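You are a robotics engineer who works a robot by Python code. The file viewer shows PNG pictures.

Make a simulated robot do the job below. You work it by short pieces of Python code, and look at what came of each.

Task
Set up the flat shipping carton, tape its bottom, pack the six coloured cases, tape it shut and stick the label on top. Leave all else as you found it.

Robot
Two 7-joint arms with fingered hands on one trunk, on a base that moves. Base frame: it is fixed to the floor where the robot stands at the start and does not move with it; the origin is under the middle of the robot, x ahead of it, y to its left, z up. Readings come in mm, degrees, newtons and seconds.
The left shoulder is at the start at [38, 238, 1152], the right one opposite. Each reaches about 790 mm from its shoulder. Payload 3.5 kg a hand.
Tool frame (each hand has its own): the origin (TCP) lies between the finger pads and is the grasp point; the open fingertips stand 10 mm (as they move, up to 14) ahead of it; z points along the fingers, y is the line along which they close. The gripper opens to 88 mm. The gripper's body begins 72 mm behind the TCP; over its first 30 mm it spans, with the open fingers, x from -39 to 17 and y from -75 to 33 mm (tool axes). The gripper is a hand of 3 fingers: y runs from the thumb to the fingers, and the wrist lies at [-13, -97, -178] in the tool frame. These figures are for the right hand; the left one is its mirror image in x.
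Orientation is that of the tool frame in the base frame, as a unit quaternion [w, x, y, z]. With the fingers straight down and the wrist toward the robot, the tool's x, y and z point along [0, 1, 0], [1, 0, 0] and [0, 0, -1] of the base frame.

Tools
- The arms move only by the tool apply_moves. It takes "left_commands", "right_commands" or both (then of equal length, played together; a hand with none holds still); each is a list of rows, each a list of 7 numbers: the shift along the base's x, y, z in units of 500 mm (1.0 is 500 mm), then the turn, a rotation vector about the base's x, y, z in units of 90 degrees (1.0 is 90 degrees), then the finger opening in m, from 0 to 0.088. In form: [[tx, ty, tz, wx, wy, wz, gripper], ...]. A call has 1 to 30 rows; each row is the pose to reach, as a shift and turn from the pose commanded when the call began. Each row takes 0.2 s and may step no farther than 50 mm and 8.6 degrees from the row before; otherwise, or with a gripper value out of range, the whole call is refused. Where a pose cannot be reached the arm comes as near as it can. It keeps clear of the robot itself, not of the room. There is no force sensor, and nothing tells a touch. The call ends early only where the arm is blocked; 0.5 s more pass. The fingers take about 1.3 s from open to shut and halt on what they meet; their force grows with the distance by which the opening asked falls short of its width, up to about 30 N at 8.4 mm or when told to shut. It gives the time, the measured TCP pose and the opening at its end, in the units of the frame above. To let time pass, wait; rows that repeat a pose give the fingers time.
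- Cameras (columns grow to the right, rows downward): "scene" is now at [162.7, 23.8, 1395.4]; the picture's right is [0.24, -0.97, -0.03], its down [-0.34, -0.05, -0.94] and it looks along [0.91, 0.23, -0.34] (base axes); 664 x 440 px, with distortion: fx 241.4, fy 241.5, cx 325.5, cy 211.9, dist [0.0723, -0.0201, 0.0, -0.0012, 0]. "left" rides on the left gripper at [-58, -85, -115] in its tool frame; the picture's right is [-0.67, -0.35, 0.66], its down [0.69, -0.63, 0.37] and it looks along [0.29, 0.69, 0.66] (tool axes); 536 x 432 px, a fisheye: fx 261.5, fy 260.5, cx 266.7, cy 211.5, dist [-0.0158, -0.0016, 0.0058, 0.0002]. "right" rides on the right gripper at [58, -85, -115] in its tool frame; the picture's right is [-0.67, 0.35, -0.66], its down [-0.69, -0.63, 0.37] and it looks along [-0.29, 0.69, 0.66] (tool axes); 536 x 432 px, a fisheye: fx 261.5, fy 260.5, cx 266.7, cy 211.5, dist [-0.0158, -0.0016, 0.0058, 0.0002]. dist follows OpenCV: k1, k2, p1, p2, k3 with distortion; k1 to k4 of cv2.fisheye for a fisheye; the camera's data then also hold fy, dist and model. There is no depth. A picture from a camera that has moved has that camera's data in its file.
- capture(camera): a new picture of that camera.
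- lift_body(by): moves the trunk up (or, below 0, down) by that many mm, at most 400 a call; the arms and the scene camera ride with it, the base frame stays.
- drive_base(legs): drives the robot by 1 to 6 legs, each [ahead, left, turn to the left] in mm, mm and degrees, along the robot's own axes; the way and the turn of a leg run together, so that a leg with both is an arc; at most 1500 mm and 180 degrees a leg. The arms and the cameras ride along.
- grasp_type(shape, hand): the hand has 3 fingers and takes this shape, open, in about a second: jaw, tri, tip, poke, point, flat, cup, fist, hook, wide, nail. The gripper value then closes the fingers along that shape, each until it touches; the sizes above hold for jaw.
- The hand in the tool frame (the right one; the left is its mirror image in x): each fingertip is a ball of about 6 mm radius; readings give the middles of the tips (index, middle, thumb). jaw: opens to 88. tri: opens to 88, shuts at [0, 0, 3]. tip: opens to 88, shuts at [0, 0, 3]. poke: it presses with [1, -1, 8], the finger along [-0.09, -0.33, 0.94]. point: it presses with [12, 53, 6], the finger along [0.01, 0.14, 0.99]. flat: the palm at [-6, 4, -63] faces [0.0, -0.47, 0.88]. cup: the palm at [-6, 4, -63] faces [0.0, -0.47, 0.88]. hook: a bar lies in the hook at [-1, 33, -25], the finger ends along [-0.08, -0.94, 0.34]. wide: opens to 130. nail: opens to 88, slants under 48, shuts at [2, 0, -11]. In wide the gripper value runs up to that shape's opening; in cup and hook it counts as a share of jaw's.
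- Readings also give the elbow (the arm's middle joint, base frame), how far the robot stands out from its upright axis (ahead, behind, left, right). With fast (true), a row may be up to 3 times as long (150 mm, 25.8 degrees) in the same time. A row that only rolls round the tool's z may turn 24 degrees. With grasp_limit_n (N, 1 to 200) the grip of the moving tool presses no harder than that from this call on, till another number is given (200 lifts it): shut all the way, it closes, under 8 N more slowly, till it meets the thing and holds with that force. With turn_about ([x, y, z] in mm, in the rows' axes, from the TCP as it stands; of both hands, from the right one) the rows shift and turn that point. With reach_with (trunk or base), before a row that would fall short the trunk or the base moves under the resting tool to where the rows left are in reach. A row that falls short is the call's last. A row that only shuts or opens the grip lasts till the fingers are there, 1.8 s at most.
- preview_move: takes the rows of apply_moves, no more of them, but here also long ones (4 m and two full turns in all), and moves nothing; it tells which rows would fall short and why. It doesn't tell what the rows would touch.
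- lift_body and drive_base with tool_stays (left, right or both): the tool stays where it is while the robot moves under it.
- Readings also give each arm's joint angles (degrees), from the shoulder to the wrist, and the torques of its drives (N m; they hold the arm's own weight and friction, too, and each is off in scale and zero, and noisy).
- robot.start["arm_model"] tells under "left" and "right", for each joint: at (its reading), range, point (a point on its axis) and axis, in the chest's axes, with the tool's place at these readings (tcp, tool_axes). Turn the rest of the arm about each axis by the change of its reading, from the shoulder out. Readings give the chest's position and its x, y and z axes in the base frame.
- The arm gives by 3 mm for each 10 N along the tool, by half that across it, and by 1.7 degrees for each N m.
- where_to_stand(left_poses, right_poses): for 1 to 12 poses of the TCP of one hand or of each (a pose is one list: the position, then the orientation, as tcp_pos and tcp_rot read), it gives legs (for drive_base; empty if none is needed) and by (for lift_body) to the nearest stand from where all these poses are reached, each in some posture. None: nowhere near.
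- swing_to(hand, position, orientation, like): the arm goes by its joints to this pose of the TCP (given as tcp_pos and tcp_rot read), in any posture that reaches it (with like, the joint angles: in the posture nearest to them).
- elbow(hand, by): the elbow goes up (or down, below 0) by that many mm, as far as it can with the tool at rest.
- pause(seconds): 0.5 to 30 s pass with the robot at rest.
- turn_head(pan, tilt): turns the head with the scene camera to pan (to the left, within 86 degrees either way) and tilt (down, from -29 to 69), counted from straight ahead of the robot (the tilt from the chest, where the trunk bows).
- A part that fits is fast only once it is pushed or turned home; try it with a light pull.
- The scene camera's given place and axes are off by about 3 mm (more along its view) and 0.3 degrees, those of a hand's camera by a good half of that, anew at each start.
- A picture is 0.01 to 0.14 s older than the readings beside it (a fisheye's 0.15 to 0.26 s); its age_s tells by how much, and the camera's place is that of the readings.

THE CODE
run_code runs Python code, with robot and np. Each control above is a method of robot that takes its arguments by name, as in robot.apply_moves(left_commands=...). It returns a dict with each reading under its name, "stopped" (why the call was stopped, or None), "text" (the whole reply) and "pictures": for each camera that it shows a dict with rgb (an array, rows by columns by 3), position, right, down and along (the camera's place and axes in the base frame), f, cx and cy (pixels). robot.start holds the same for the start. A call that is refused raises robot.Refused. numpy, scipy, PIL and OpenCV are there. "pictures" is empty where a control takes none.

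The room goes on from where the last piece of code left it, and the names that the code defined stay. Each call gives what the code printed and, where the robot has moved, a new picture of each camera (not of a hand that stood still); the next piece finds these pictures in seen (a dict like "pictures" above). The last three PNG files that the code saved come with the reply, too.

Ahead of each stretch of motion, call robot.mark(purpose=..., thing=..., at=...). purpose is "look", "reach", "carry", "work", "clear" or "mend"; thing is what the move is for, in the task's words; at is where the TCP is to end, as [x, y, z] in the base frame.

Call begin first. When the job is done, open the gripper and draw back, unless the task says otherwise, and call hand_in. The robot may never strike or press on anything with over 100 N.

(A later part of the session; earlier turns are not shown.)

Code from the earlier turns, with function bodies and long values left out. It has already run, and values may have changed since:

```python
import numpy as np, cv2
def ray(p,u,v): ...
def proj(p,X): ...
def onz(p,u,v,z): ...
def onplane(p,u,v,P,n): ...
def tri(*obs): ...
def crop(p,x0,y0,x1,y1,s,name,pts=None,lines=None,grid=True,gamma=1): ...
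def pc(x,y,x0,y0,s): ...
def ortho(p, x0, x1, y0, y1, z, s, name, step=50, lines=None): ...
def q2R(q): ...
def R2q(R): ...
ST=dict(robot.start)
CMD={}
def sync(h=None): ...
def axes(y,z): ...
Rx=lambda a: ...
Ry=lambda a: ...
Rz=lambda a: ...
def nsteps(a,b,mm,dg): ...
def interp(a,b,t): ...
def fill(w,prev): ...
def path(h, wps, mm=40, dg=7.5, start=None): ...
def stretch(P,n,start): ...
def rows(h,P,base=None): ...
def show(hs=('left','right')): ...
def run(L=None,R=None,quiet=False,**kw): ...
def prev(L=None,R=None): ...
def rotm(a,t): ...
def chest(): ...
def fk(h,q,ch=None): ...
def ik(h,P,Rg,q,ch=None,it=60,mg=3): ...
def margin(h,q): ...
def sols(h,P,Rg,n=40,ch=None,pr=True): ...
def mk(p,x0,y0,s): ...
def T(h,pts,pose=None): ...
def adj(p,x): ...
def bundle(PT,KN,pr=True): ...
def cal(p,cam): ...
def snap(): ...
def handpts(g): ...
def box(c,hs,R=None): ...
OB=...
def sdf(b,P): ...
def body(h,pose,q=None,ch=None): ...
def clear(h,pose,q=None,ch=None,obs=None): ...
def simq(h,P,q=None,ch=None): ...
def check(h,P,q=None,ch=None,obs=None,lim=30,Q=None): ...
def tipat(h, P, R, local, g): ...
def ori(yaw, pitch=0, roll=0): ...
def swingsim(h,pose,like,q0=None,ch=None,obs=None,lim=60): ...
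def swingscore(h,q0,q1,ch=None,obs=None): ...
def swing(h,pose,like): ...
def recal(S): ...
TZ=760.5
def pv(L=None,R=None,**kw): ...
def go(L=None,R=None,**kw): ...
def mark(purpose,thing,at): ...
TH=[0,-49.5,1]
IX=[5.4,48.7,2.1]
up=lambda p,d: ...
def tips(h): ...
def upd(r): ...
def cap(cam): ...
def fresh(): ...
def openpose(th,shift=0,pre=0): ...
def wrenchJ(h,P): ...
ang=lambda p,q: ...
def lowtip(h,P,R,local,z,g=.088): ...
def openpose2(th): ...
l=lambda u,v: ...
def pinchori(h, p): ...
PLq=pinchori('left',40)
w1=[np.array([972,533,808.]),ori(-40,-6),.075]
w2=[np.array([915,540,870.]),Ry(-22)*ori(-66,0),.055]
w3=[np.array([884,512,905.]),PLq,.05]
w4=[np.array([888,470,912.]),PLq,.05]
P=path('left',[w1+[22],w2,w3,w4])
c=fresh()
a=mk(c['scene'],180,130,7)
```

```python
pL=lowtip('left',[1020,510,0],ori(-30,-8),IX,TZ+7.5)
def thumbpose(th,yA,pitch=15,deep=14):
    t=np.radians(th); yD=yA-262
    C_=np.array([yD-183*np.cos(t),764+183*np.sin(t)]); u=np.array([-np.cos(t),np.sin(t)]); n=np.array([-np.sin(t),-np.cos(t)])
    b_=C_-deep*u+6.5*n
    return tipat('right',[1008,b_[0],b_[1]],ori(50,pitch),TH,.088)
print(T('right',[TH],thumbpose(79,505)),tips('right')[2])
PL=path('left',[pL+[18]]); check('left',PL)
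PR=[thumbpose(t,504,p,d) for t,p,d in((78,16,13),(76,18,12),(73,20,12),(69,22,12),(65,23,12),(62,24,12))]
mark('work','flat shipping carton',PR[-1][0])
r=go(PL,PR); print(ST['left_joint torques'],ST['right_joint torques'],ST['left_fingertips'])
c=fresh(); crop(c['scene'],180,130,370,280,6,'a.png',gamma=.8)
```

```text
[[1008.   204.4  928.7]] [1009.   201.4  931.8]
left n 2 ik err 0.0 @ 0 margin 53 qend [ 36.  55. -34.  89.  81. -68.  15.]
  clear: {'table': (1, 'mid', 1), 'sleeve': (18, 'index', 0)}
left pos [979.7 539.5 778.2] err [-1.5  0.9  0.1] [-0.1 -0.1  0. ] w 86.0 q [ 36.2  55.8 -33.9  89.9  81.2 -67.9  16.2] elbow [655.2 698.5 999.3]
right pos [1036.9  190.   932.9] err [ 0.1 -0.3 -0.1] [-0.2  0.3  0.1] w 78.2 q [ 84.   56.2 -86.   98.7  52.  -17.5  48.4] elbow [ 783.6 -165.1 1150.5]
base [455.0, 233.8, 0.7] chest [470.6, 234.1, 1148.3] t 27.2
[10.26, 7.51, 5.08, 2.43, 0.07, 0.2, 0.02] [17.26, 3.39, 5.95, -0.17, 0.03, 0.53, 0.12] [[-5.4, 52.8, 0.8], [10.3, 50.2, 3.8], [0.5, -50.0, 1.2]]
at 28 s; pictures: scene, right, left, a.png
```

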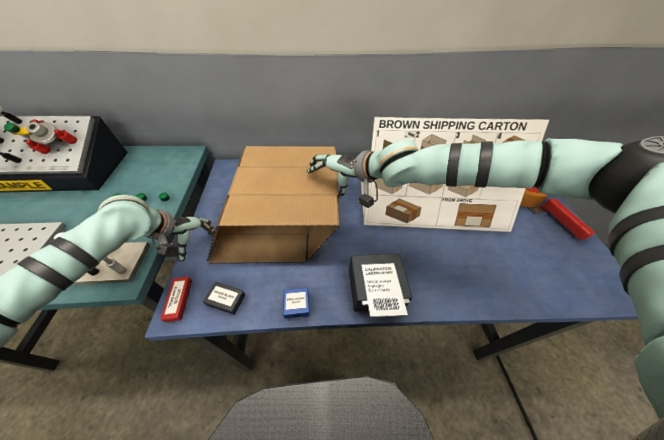

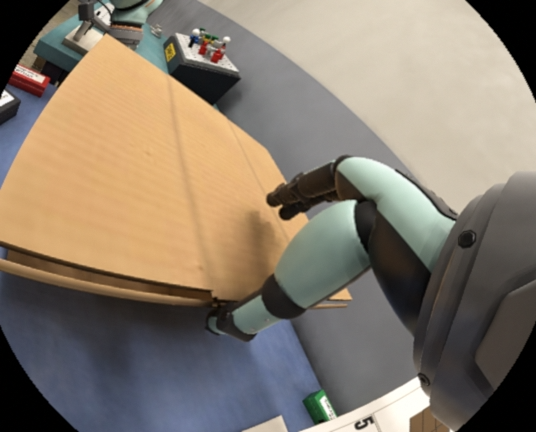

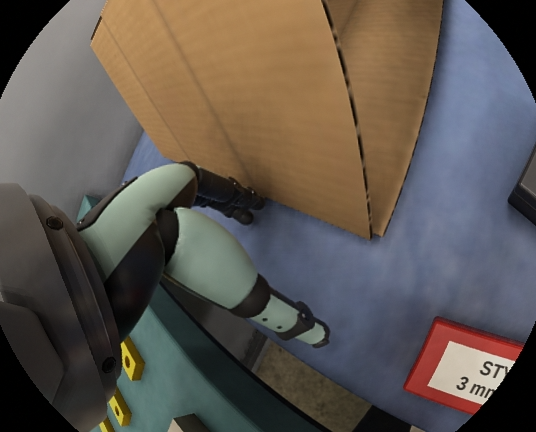

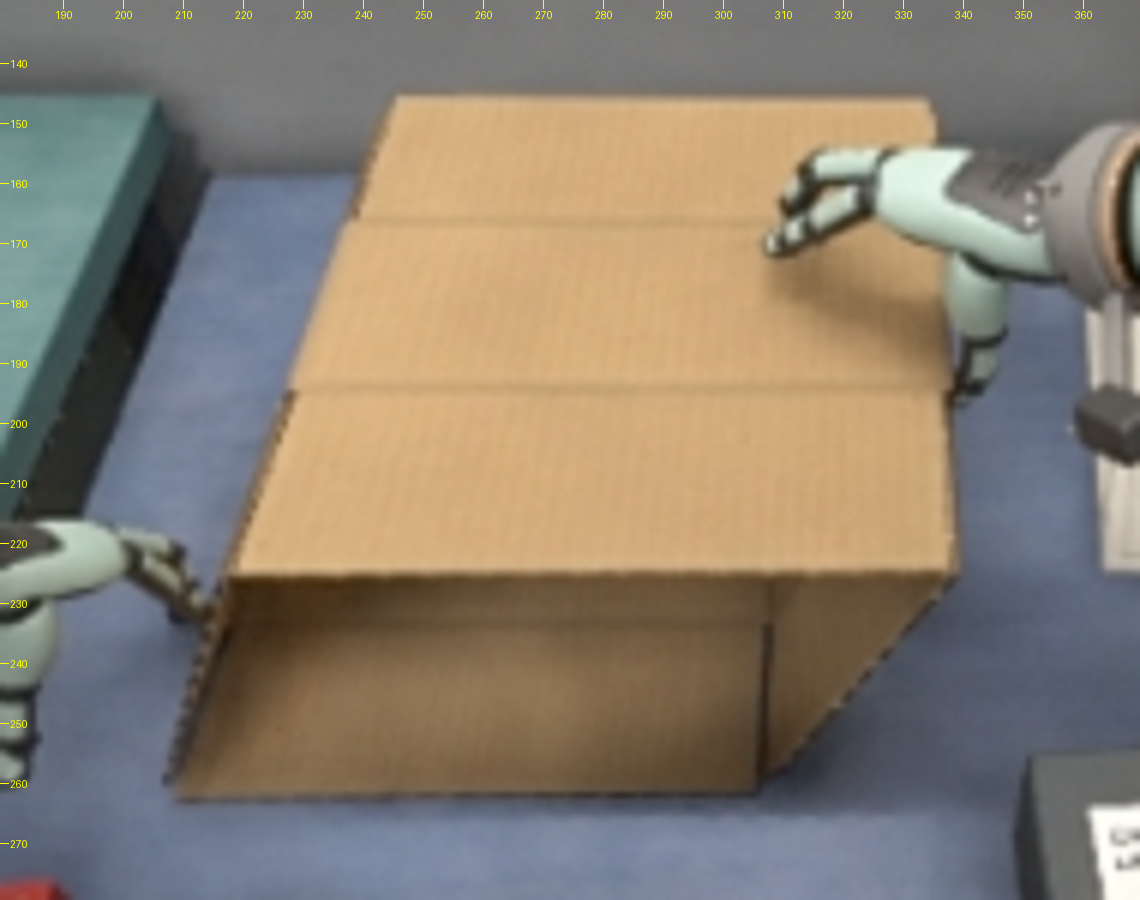

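```python
print(ST['right_fingertips'],tips('right'),tips('left'))
a=mk(c['scene'],180,130,6)
crop(c['right'],0,0,400,400,3,'a.png',gamma=.8);crop(c['left'],40,0,480,260,3,'b.png',gamma=.6)
for n,o in dict(botNearL=(a(174,803),(c['left'],382,236)),leftflapBot=(a(163,783),(c['left'],370,239)),topNearL=(a(232,575),(c['right'],105,33)),topFarL=(a(398,96),(c['right'],267,152)),topFarR=(a(929,98),(c['right'],352,298)),topCrNR=(a(945,388),(c['right'],211,290))).items(): print(n,*tri(*o))
for z in (763,770,780): print(onz(*a(757,795),z))
```

```text
[[5.3, 49.3, 1.9], [-8.6, 50.6, 3.0], [-0.3, -46.0, 0.4]] [[1062.3  228.6  951. ]
 [1074.   221.   950.4]
 [1010.2  157.6  914.1]] [[1022.2  508.7  770.2]
 [1027.5  523.8  767.5]
 [ 936.9  564.8  783.9]]
botNearL [931.2 505.1 762.2] [0.5, 2.2]
leftflapBot [936.2 508.9 769.4] [0.0, 0.2]
topNearL [924.7 427.9 927.5] [0.4, 0.8]
topFarL [1214.7  408.5  924.7] [0.0, 0.1]
topFarR [1190.4  153.9  931. ] [0.2, 0.6]
topCrNR [994.8 166.6 931.6] [0.7, 3.9]
[913.1 251.8 763. ]
[909.4 251.6 770. ]
[904.  251.2 780. ]
at 28 s; pictures: a.png, b.png
```

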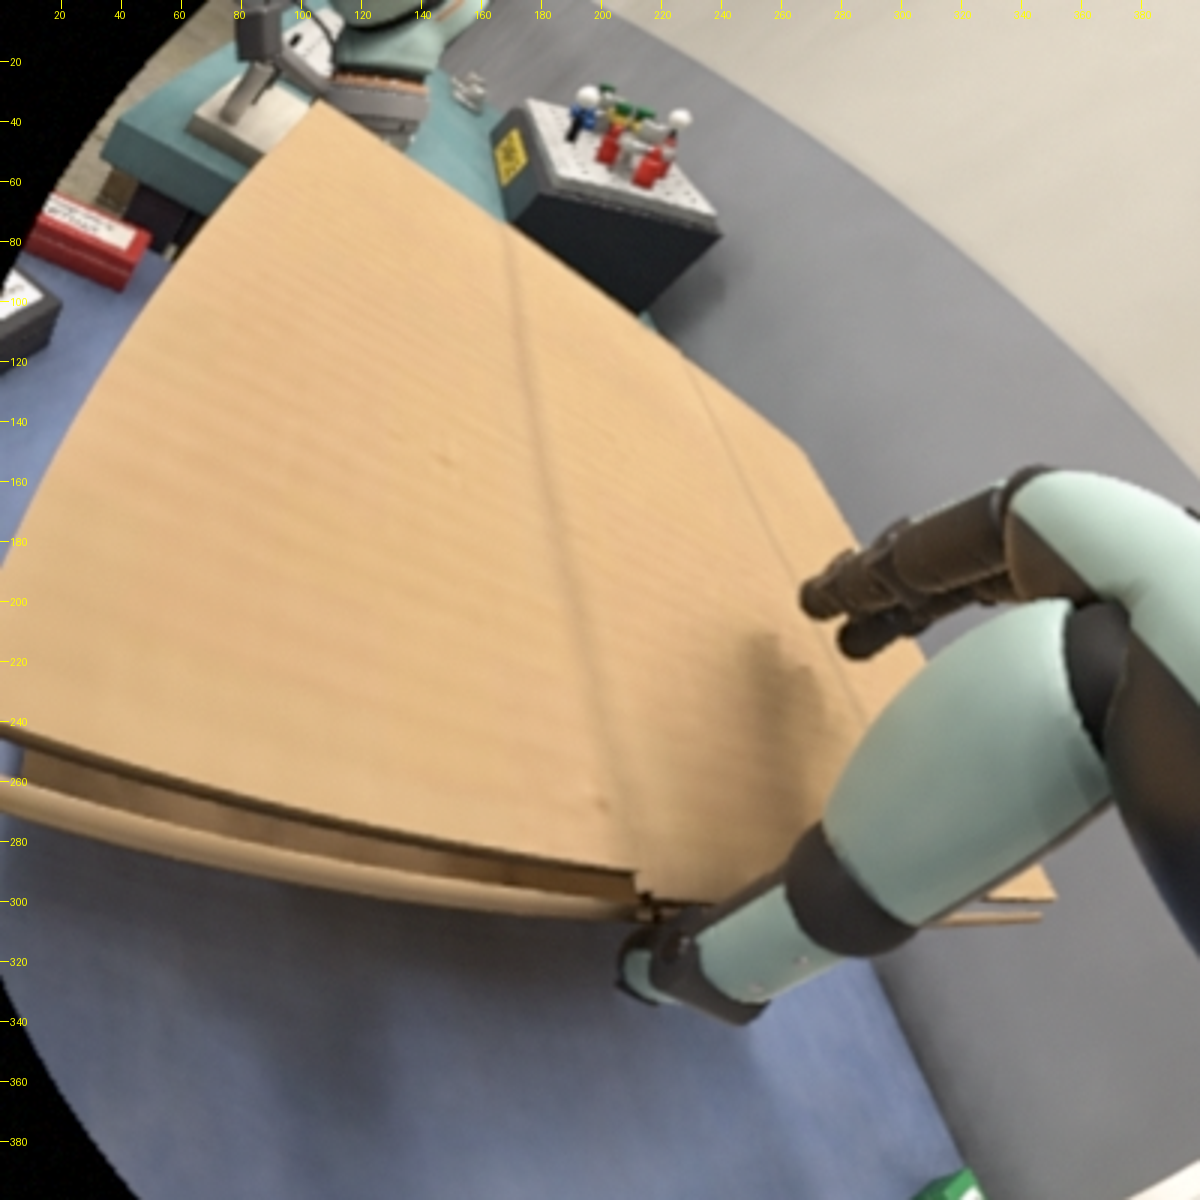

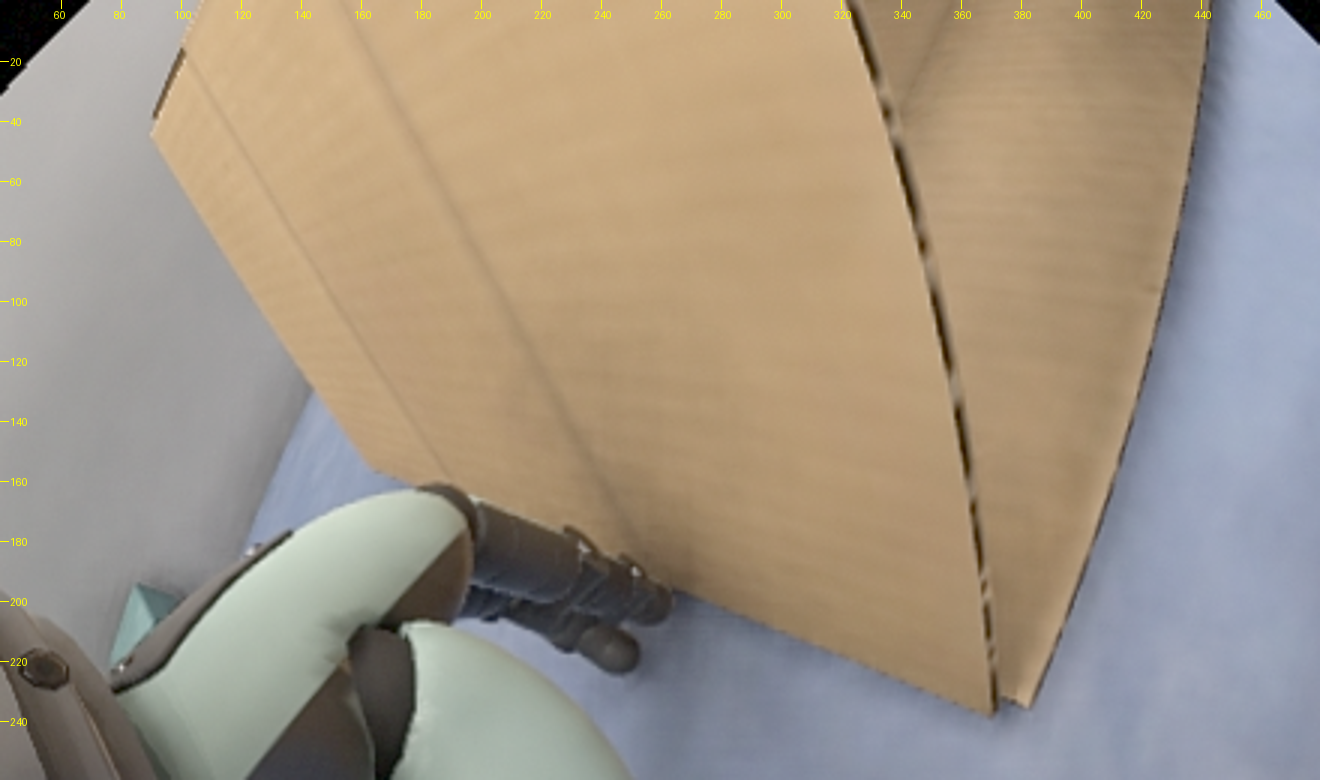

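```python
def thumbpose(th,yA,pitch=15,deep=14,x=1008,dz=0):
    t=np.radians(th); yD=yA-262
    C_=np.array([yD-183*np.cos(t),764+183*np.sin(t)]); u=np.array([-np.cos(t),np.sin(t)]); n=np.array([-np.sin(t),-np.cos(t)])
    b_=C_-deep*u+6.5*n
    return tipat('right',[x,b_[0],b_[1]+dz],ori(50,pitch),TH,.088)
PL=[];PR=[]
for s in np.linspace(0,1,9)[1:]:
    th=62+29*s; yA=504-42*s
    PL.append(lowtip('left',[1020-10*s,yA+6,0],Rx(-4*s)*ori(-30-8*s,-8),IX,TZ+7.5))
    PR.append(thumbpose(th,yA-4*s,24-9*s,12+4*s,1008+10*s))
pr=up(PR[-1],[0,0,-9]); print(T('right',[[5.3,49.3,1.9],[-8.6,50.6,3],TH],pr))
PL+=[PL[-1]]*2; PR+=[up(PR[-1],[0,0,-5]),pr]
check('left',PL);check('right',PR)
mark('work','flat shipping carton',pr[0])
r=go(PL,PR); print(ST['left_joint torques'],ST['right_joint torques'],ST['left_fingertips'],ST['right_fingertips']); print(tips('right'))
c=fresh(); crop(c['scene'],180,130,370,280,6,'a.png',gamma=.8)
```

```text
[[1075.4  269.1  946.8]
 [1087.1  261.4  946.1]
 [1018.   192.4  922.1]]
left n 10 ik err 0.0 @ 0 margin 55 qend [ 37.  53. -34.  89.  86. -67.   7.]
  clear: {'table': (1, 'mid', 7), 'sleeve': (-17, 'index', 7)}
right n 10 ik err 0.002 @ 6 margin 46 qend [ 100.   46. -101.   89.   73.  -18.   42.]
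  clear: {'sleeve': (-9, 'mid', 9)}
left pos [974.9 503.2 775.7] err [-0.7  0.9 -0.7] [-0.1 -0.2  0. ] w 86.3 q [ 36.4  52.7 -34.4  89.1  85.6 -66.3   7.3] elbow [665.  685.4 991.7]
right pos [1049.6  228.7  940. ] err [ 1.  -0.1  4.1] [ 0.7 -0.6  0.2] w 78.1 q [  99.8   46.6 -101.3   89.9   71.   -17.    43.4] elbow [ 813.3 -101.5 1203.6]
base [454.9, 233.7, 0.7] chest [468.0, 234.0, 1151.1] t 30.4
[10.61, 6.84, 5.02, 2.22, 0.14, 0.18, -0.03] [12.83, 2.98, 2.55, -0.59, 0.06, -0.75, 0.1] [[-4.6, 46.7, 3.1], [10.3, 50.2, 3.8], [0.5, -50.0, 1.2]] [[5.1, 50.0, 2.1], [-8.9, 52.5, 3.1], [0.8, -47.0, 1.2]]
[[1076.8  269.4  951.7]
 [1089.3  262.4  951.4]
 [1020.3  194.7  926. ]]
at 31 s; pictures: scene, right, left, a.png
```

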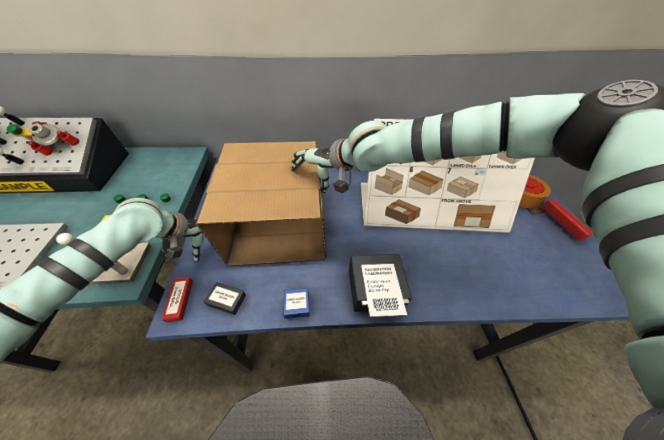

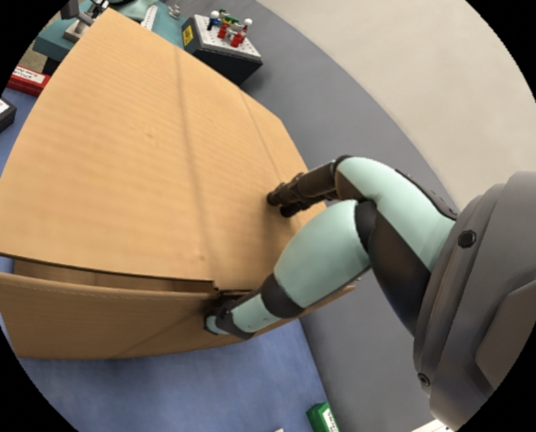

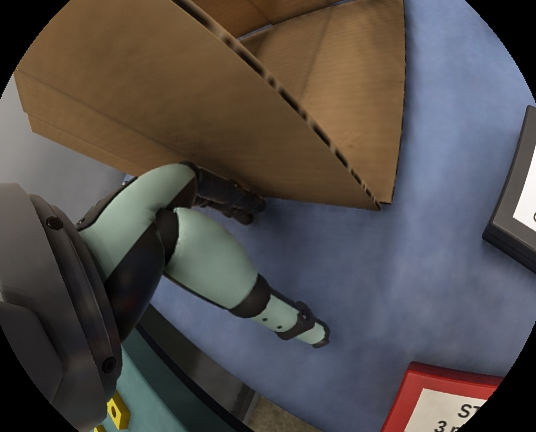

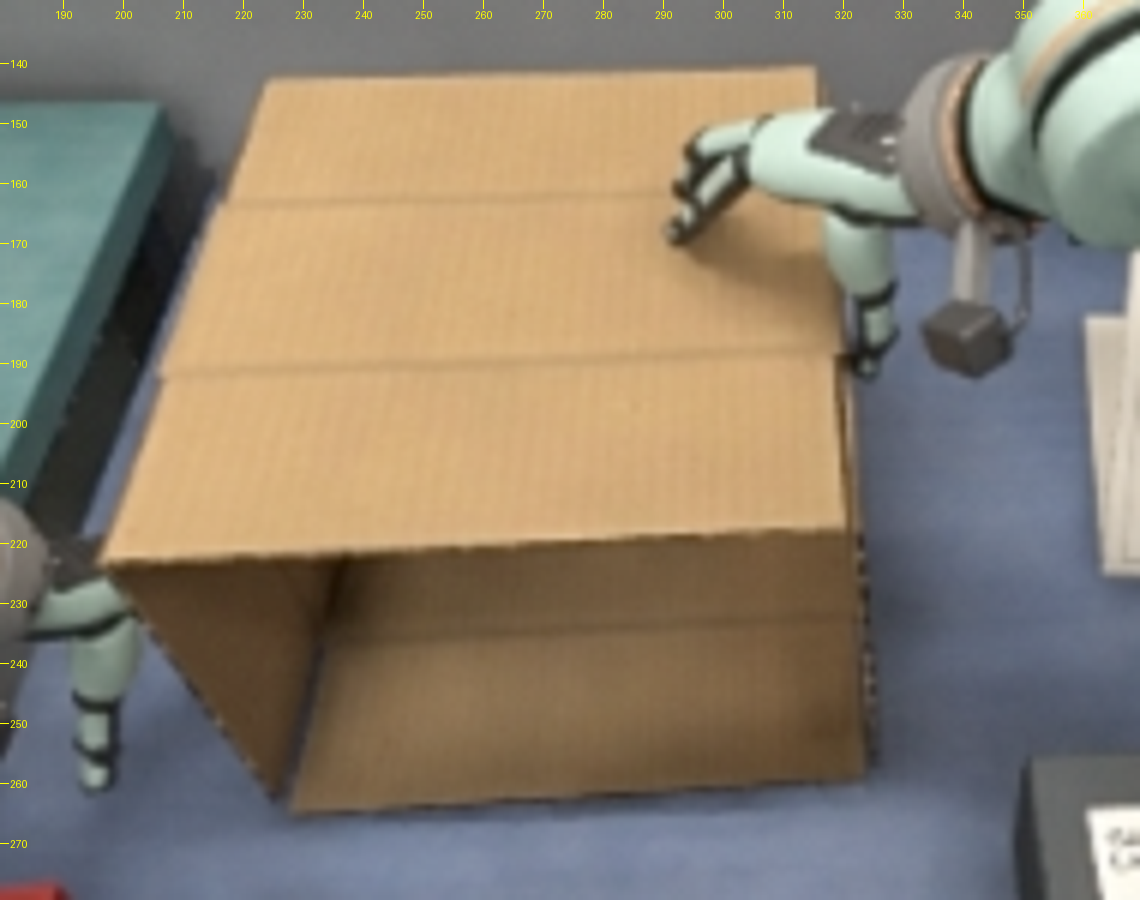

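```python
a=mk(c['scene'],180,130,6)
print(onz(*a(290,815),763),onz(*a(864,777),763),onz(*a(100,564),946),onz(*a(845,528),946),tri(a(290,815),(c['left'],391,205)))
OB['sleeve']=box([1062,331,854],[141,131,94],Rz(-1))
def sleeveobs(x0,yA,th):
    t=np.radians(th); d=np.array([0,-183*np.cos(t),183*np.sin(t)]); A_=np.array([x0+141,yA,763.]); D_=A_-[0,262,0]
    return dict(wl=box(A_+d/2,[141,91.5,2],Rx(180-th)),wr=box(D_+d/2,[141,91.5,2],Rx(180-th)),top=box((A_+D_)/2+d,[141,131,2]))
RA=ori(-20,20)
anch=[np.array([948,402,763.5+8.5]),RA,.004]
w1=[np.array([930,512,800.]),ori(-36,4),.06]
w2=[np.array([880,490,815.]),ori(-28,16),.02]
w3=[np.array([888,425,812.]),RA,.004]
w4=[np.array([940,404,790.]),RA,.004]
P=path('left',[w1+[25],w2,w3,w4,anch+[12],up(anch,[0,0,-4.5])+[5]])
ob=dict(OB); ob.pop('sleeve'); ob.update(sleeveobs(921,462,90))
check('left',P,obs=ob)
for k in('wl','top'): print(k,[round(clear('left',p,obs=ob)[k][0]) for p in P])
ob2=sleeveobs(921,462,137); print(clear('left',anch,obs=ob2))
```

```text
[921.3 456.4 763. ] [920.3 203.4 763. ] [921.3 466.2 946. ] [919.2 210.9 946. ] (array([920. , 456. , 764.2]), [0.2, 1.0])
left n 12 ik err 0.001 @ 9 margin 18 qend [ 13.  30. -24. 108.  27. -51.  33.]
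  clear: {'table': (-4, 'thumb', 11), 'red': (9, 'thumb', 2), 'black': (15, 'thumb', 5), 'wl': (-4, 'index', 0)}
wl [-4, 1, 7, 2, 13, 2, 23, 13, 9, 8, 7, 7]
top [51, 55, 59, 52, 54, 45, 46, 44, 43, 46, 51, 54]
{'wl': (np.float64(47.23134729717294), 'mid'), 'wr': (np.float64(57.93323356152233), 'index'), 'top': (np.float64(4.832260928734904), 'palm')}
at 31 s; pictures: none, as the robot has not moved
```

```python
RA=ori(-15,28)
anch=[np.array([942,398,763.5+8.5]),RA,.004]
w1=[np.array([935,520,812.]),ori(-36,4),.06]
w2=[np.array([872,496,835.]),ori(-26,18),.02]
w3=[np.array([880,420,828.]),RA,.004]
w4=[np.array([932,400,792.]),RA,.004]
P=path('left',[w1+[25],w2,w3,w4,anch+[12],up(anch,[0,0,-4])+[5]])
check('left',P,obs=ob)
print([round(clear('left',p,obs=ob)['wl'][0]) for p in P]); print(clear('left',anch,obs=ob2))
mark('reach','lower flap of the carton',anch[0])
r=go(L=P); print(ST['left_joint torques'],ST['right_joint torques'],ST['left_fingertips']); print(tips('left'))
```

```text
left n 13 ik err 0.001 @ 6 margin 14 qend [  6.  23. -21. 110.  11. -42.  33.]
  clear: {'table': (-5, 'thumb', 12), 'red': (20, 'thumb', 1), 'black': (19, 'ring', 12), 'wl': (-2, 'index', 0)}
[-2, 7, 15, 12, 9, 24, 14, 33, 26, 22, 20, 19, 19]
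{'wl': (np.float64(50.38638157906083), 'mid'), 'wr': (np.float64(56.99500176526), 'index'), 'top': (np.float64(15.554655711826634), 'palm')}
left pos [940.7 398.4 773.6] err [-1.3  0.4  5.6] [-0.3 -0.1 -0.4] w 3.9 q [  5.8  22.6 -20.4 111.5  12.8 -42.9  31.7] elbow [522.2 580.2 861.7]
base [454.9, 233.8, 0.7] chest [467.0, 233.6, 1148.9] t 34.2
[1.15, 2.62, 0.5, 1.28, 0.04, -0.64, -0.1] [10.37, 1.61, 1.58, 0.13, 0.26, -0.95, 0.21] [[-5.2, 8.0, 3.1], [9.2, 7.9, 3.2], [-0.8, -1.5, 1.2]]
[[947.5 391.1 774.7]
 [951.3 405.  774.5]
 [939.8 397.8 771.8]]
at 34 s; pictures: scene, left
```

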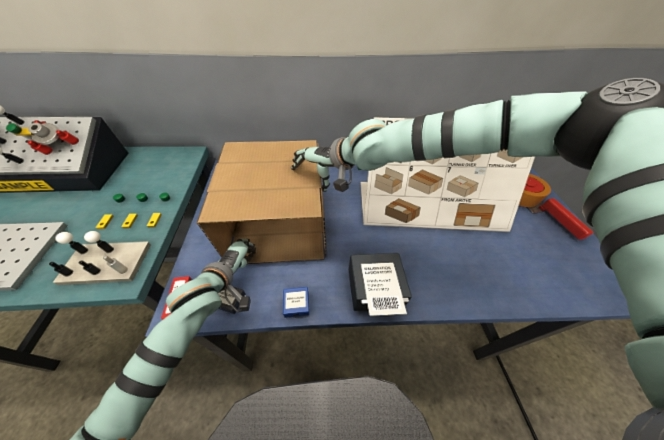

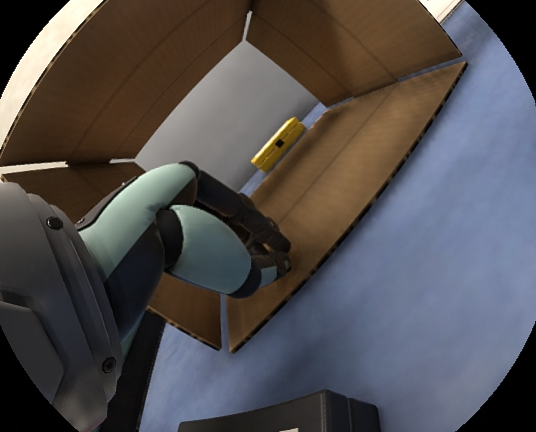

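```python
fw=[(93,16),(98,17),(105,18),(113,19),(121,20),(128,21),(133,22),(136,22),(136,22)]
PR=[thumbpose(t,461,15,d,1020,1) for t,d in fw]
check('right',PR,obs={k:v for k,v in OB.items() if k!='sleeve'})
mark('work','flat shipping carton',PR[-1][0])
r=go(L=[up(CMD['left'],[0,0,1.2])]*len(PR),R=PR); print(ST['right_joint torques'],ST['right_fingertips'])
c=fresh(); crop(c['scene'],130,130,370,280,6,'a.png',gamma=.8)
```

```text
right n 9 ik err 0.002 @ 2 margin 43 qend [ 97.  24. -99.  70.  68. -21.  51.]
  clear: {}
left pos [942.9 396.6 774.5] err [ 0.9 -1.4  5.3] [-0.4 -0.4 -0.3] w 7.1 q [  6.   22.5 -20.3 111.5  12.8 -42.9  31.8] elbow [524.7 577.4 862. ]
right pos [1048.6  344.6  897.7] err [-2.  -2.1  2.4] [-0.2  0.1  0.1] w 76.4 q [ 97.2  24.9 -98.4  72.3  66.8 -22.4  51.8] elbow [ 833.2    2.4 1155.4]
base [455.0, 233.7, 0.7] chest [466.7, 233.3, 1148.4] t 36.5
[15.29, 1.1, 3.21, 0.12, 0.16, 0.63, 0.18] [[4.9, 47.3, 3.2], [-8.8, 49.7, 3.0], [-0.8, -46.3, 0.9]]
at 37 s; pictures: scene, right, left, a.png
```

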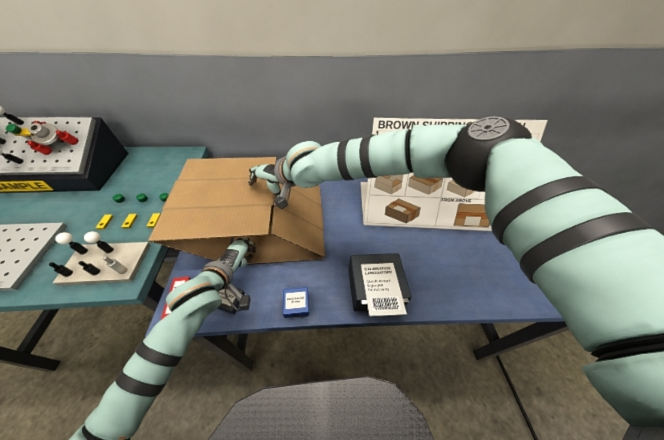

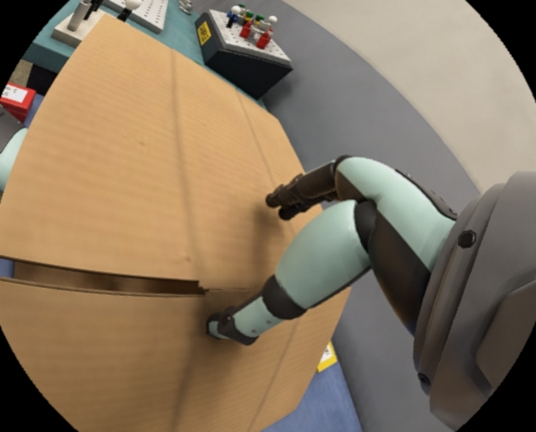

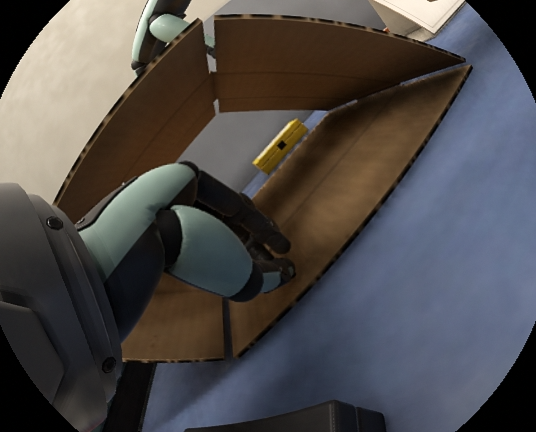

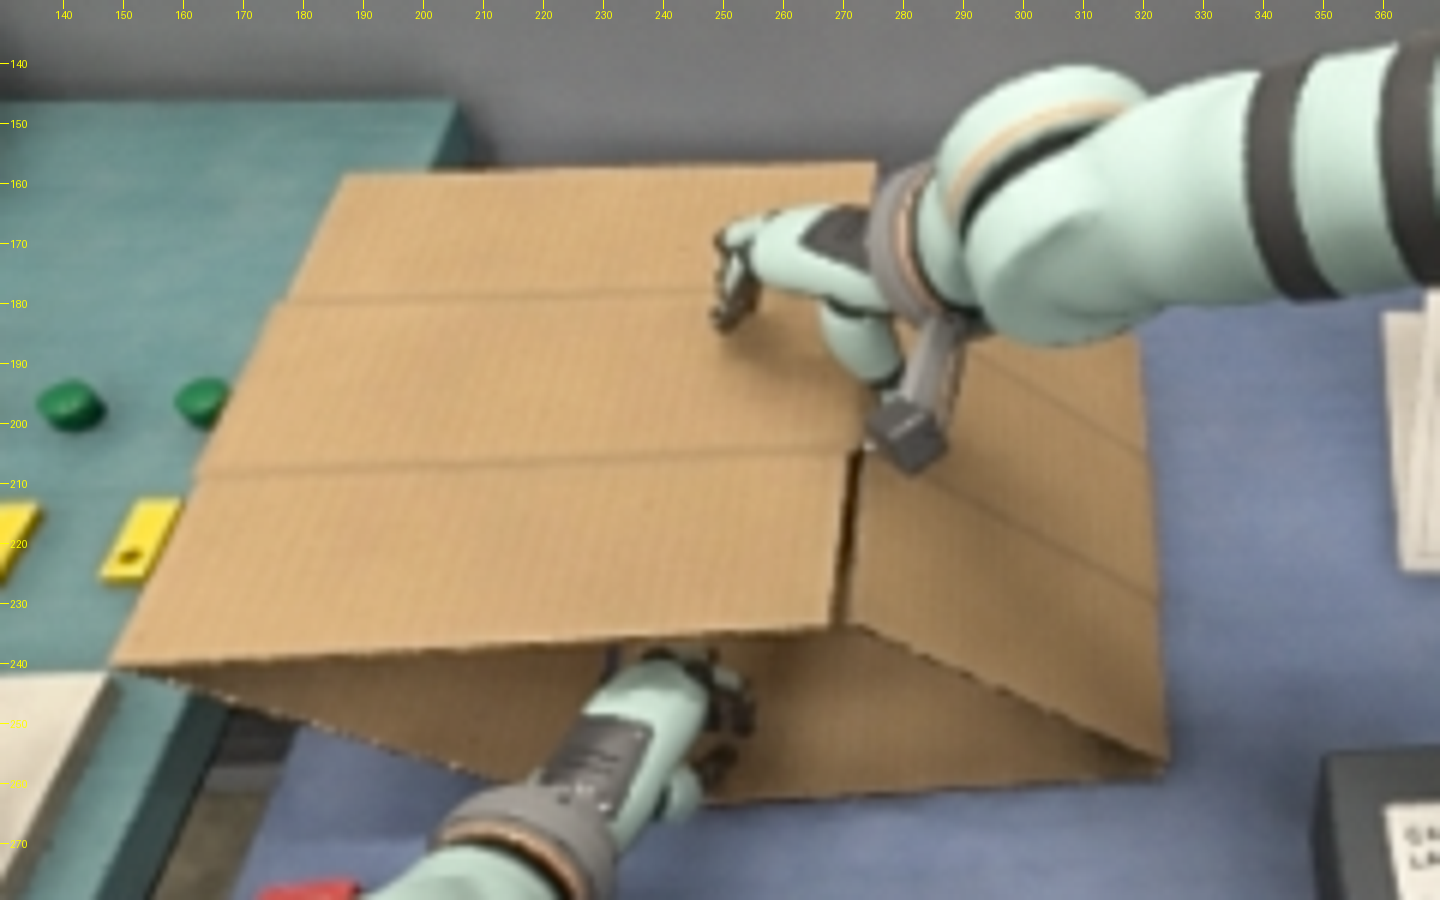

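```python
bw=[(131,21),(123,20),(114,19),(105,18),(97,17),(90,16),(85,15),(83,15)]
PR=[thumbpose(t,461,15+(131-t)*.12,d,1020,2) for t,d in bw]
mark('work','flat shipping carton',PR[-1][0])
r=go(R=PR); print(ST['right_joint torques'],ST['right_fingertips'])
c=fresh(); crop(c['scene'],130,130,370,280,6,'a.png',gamma=.8)
```

```text
right pos [1051.   207.4  950.9] err [1.5 0.1 0.5] [ 0.2 -0.1 -0.1] w 86.3 q [ 95.   52.  -96.   93.6  61.4 -15.1  46.8] elbow [ 799.1 -130.1 1187.1]
base [454.9, 233.8, 0.7] chest [467.1, 233.7, 1148.2] t 39.9
[16.98, 2.66, 5.7, -0.19, 0.04, 0.46, 0.1] [[4.9, 47.3, 3.2], [-8.8, 49.7, 3.0], [-0.3, -50.0, 1.3]]
at 40 s; pictures: scene, right, a.png
```

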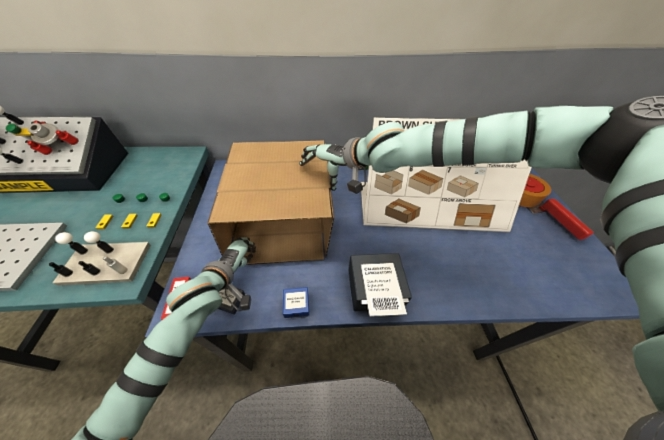

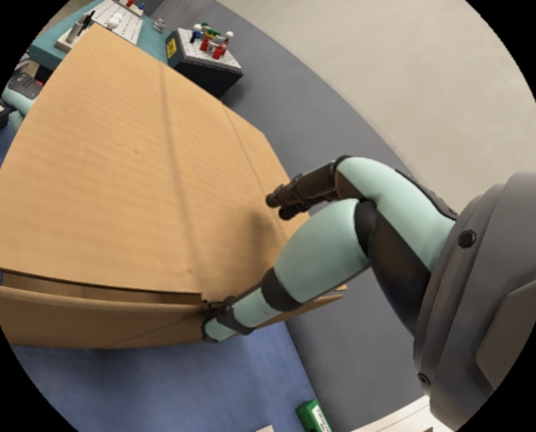

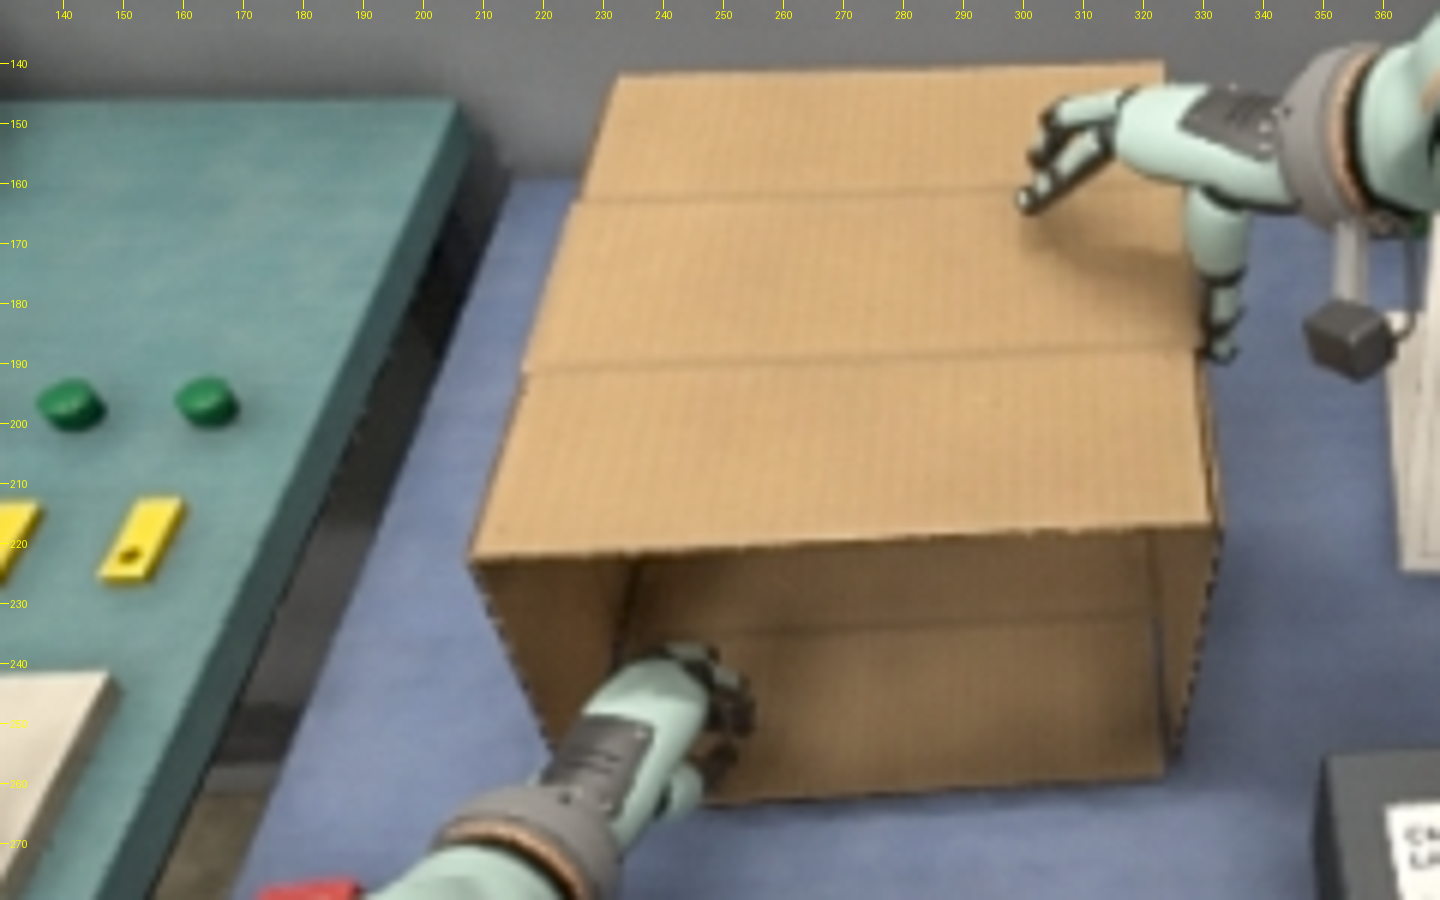

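```python
PR=[thumbpose(t,461,22,15,1020,2) for t in (80,76,73)]
mark('clear','flat shipping carton',PR[-1][0])
r=go(R=PR); print(ST['right_joint torques'],ST['right_fingertips'])
c=fresh(); crop(c['scene'],130,130,370,280,6,'a.png',gamma=.8)
```

```text
right pos [1050.4  177.6  943.9] err [ 1.1 -0.9 -0.3] [ 0.1 -0.1 -0.1] w 86.3 q [ 92.9  56.3 -96.2  95.4  59.4 -11.5  44.3] elbow [ 787.4 -158.4 1186.9]
base [455.0, 233.8, 0.7] chest [468.0, 232.9, 1149.0] t 41.0
[16.75, 3.84, 5.45, -0.31, 0.03, 0.49, 0.05] [[4.9, 47.3, 3.2], [-8.8, 49.7, 3.0], [-0.3, -50.0, 1.3]]
at 41 s; pictures: scene, right, left, a.png
```

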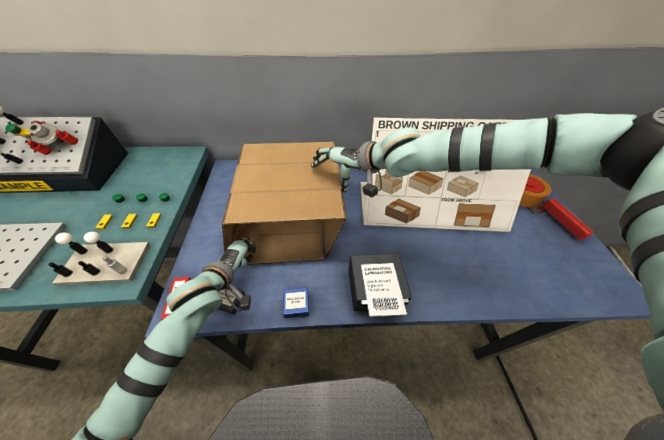

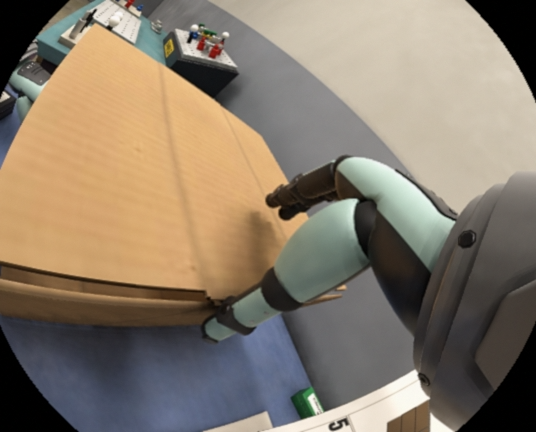

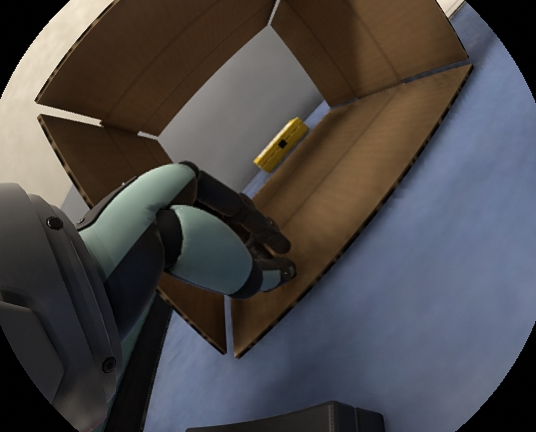

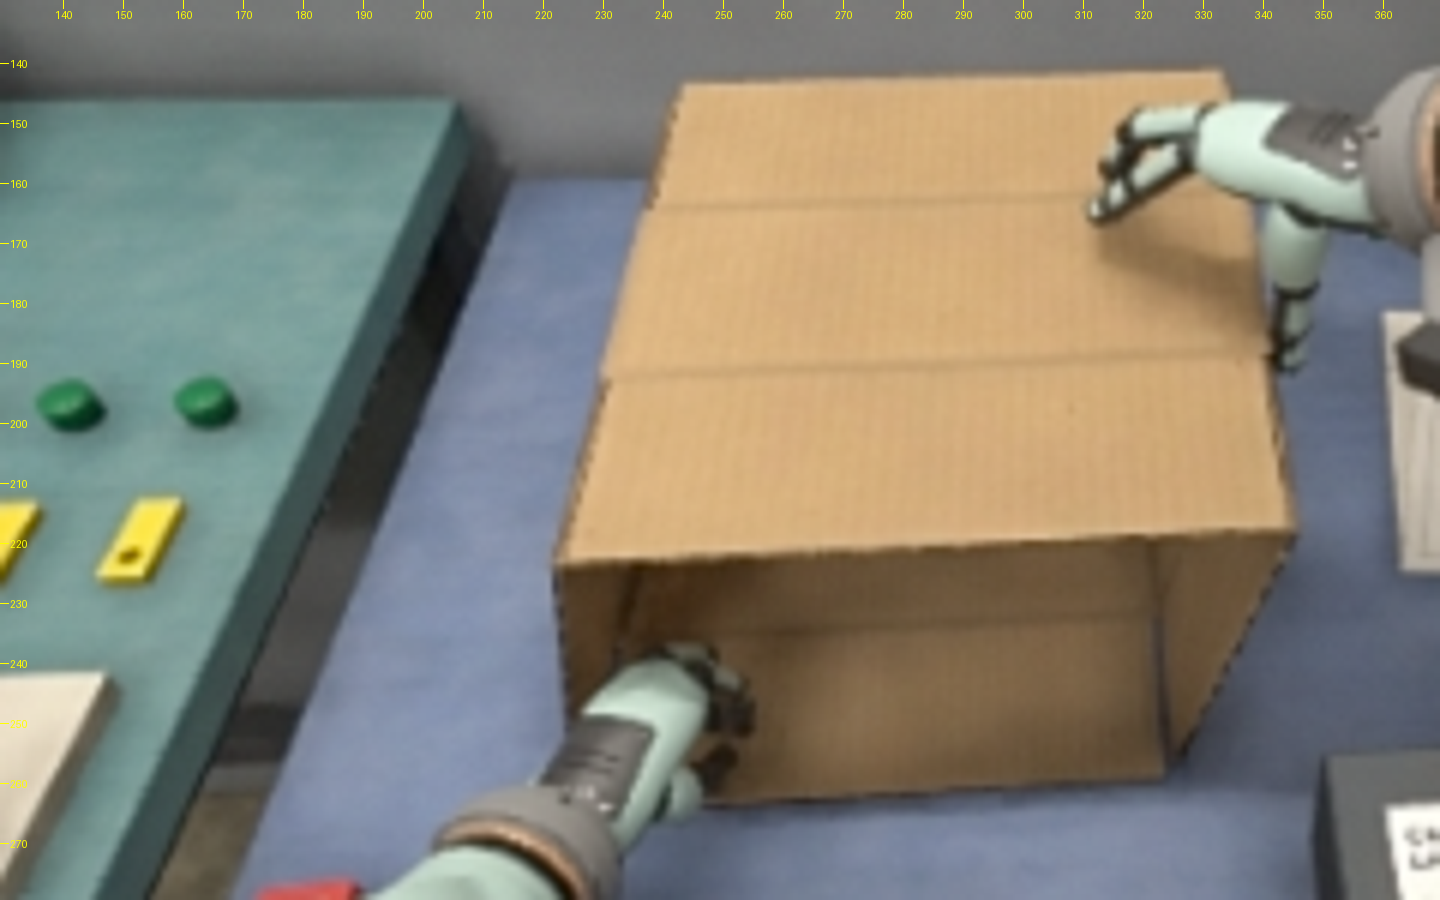

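```python
PR=[thumbpose(t,461,24,15,1020,1) for t in (69,65,61)]
mark('clear','flat shipping carton',PR[-1][0])
r=go(R=PR); print(ST['right_joint torques'],ST['right_fingertips'])
c=fresh(); crop(c['scene'],180,130,400,280,6,'a.png',gamma=.8)
```

```text
right pos [1049.1  145.4  929.2] err [ 0.3 -0.8 -0.6] [-0.   0.1  0.1] w 86.3 q [ 89.7  60.3 -96.9  95.8  56.3  -5.3  41.1] elbow [ 777.5 -175.6 1180.1]
base [454.9, 233.8, 0.7] chest [467.7, 232.2, 1148.5] t 42.0
[17.11, 3.46, 5.22, -0.15, 0.15, 0.37, 0.13] [[4.9, 47.3, 3.2], [-8.8, 49.7, 3.0], [-0.3, -50.0, 1.3]]
at 42 s; pictures: scene, right, a.png
```

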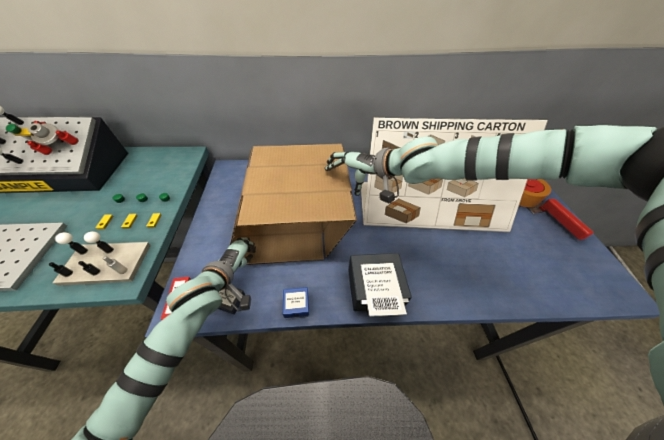

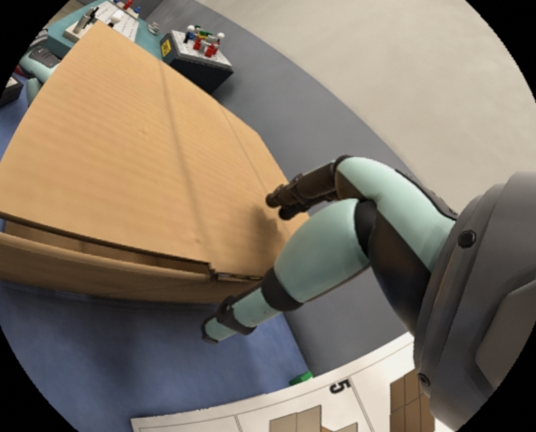

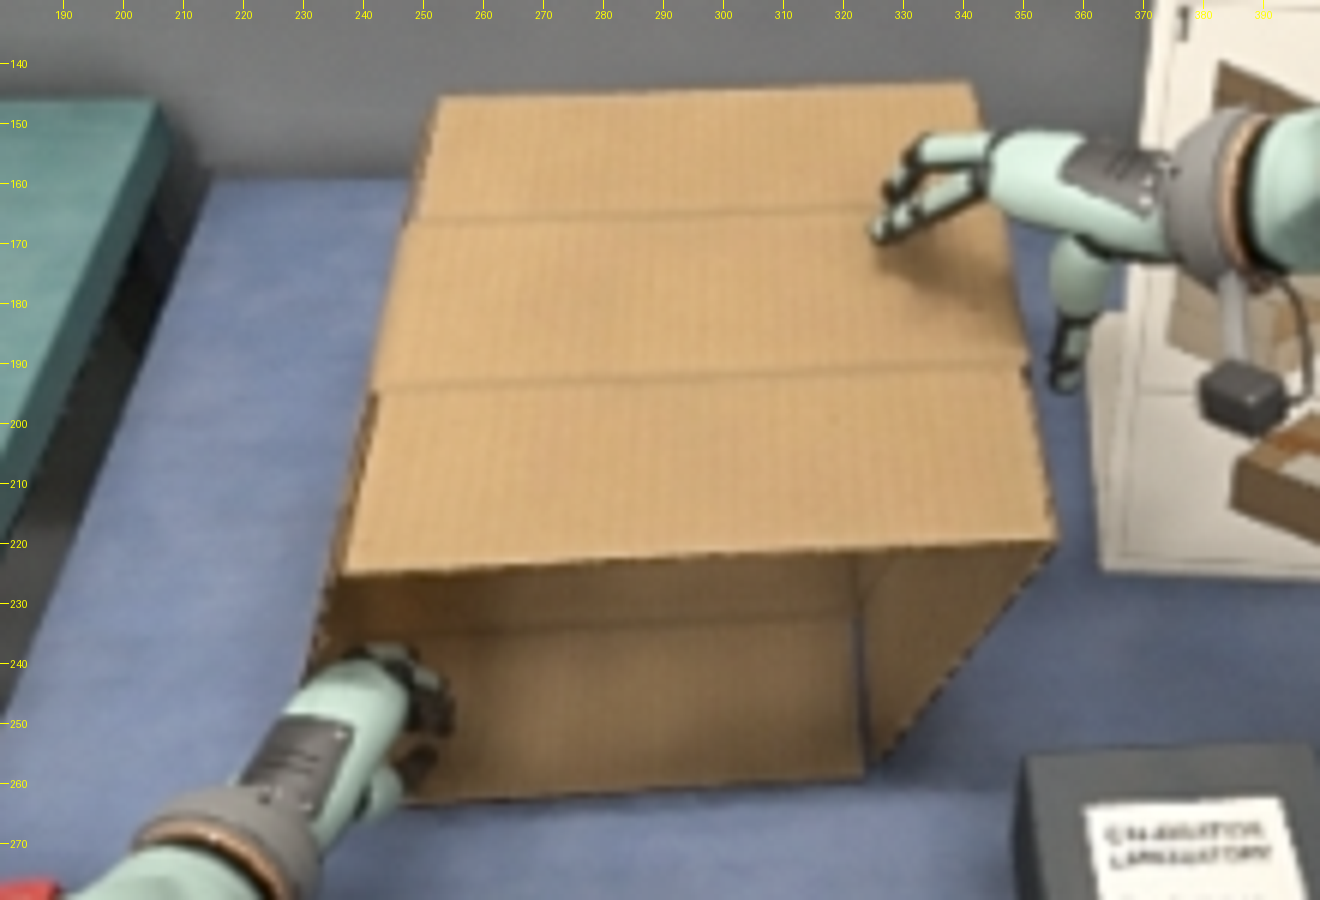

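```python
crop(c['left'],0,0,536,432,2,'a.png',gamma=.6); crop(c['scene'],210,185,280,275,12,'b.png',gamma=.6)
a=mk(c['scene'],180,130,6)
print(tri(a(343,576),(c['right'],99,23)),tri(a(441,97),(c['right'],259,133)))
P_,r_,tg=body('left',[np.array(ST['left_tcp_pos']),q2R(ST['left_tcp_rot']),.005])
for th in(70,66,62): d=sdf(sleeveobs(922,461,th)['wl'],P_)-r_; print(th,d.min(),tg[d.argmin()],P_[d.argmin()])
```

```text
(array([921.9, 388.9, 930.9]), [0.8, 1.5]) (array([1201.9,  383.3,  936.8]), [0.7, 1.3])
70 -7.452605123228214 palm [907.5 414.8 850.2]
66 -14.08336105874071 palm [923.  409.7 849. ]
62 -21.04758128798541 palm [923.  409.7 849. ]
at 42 s; pictures: a.png, b.png
```

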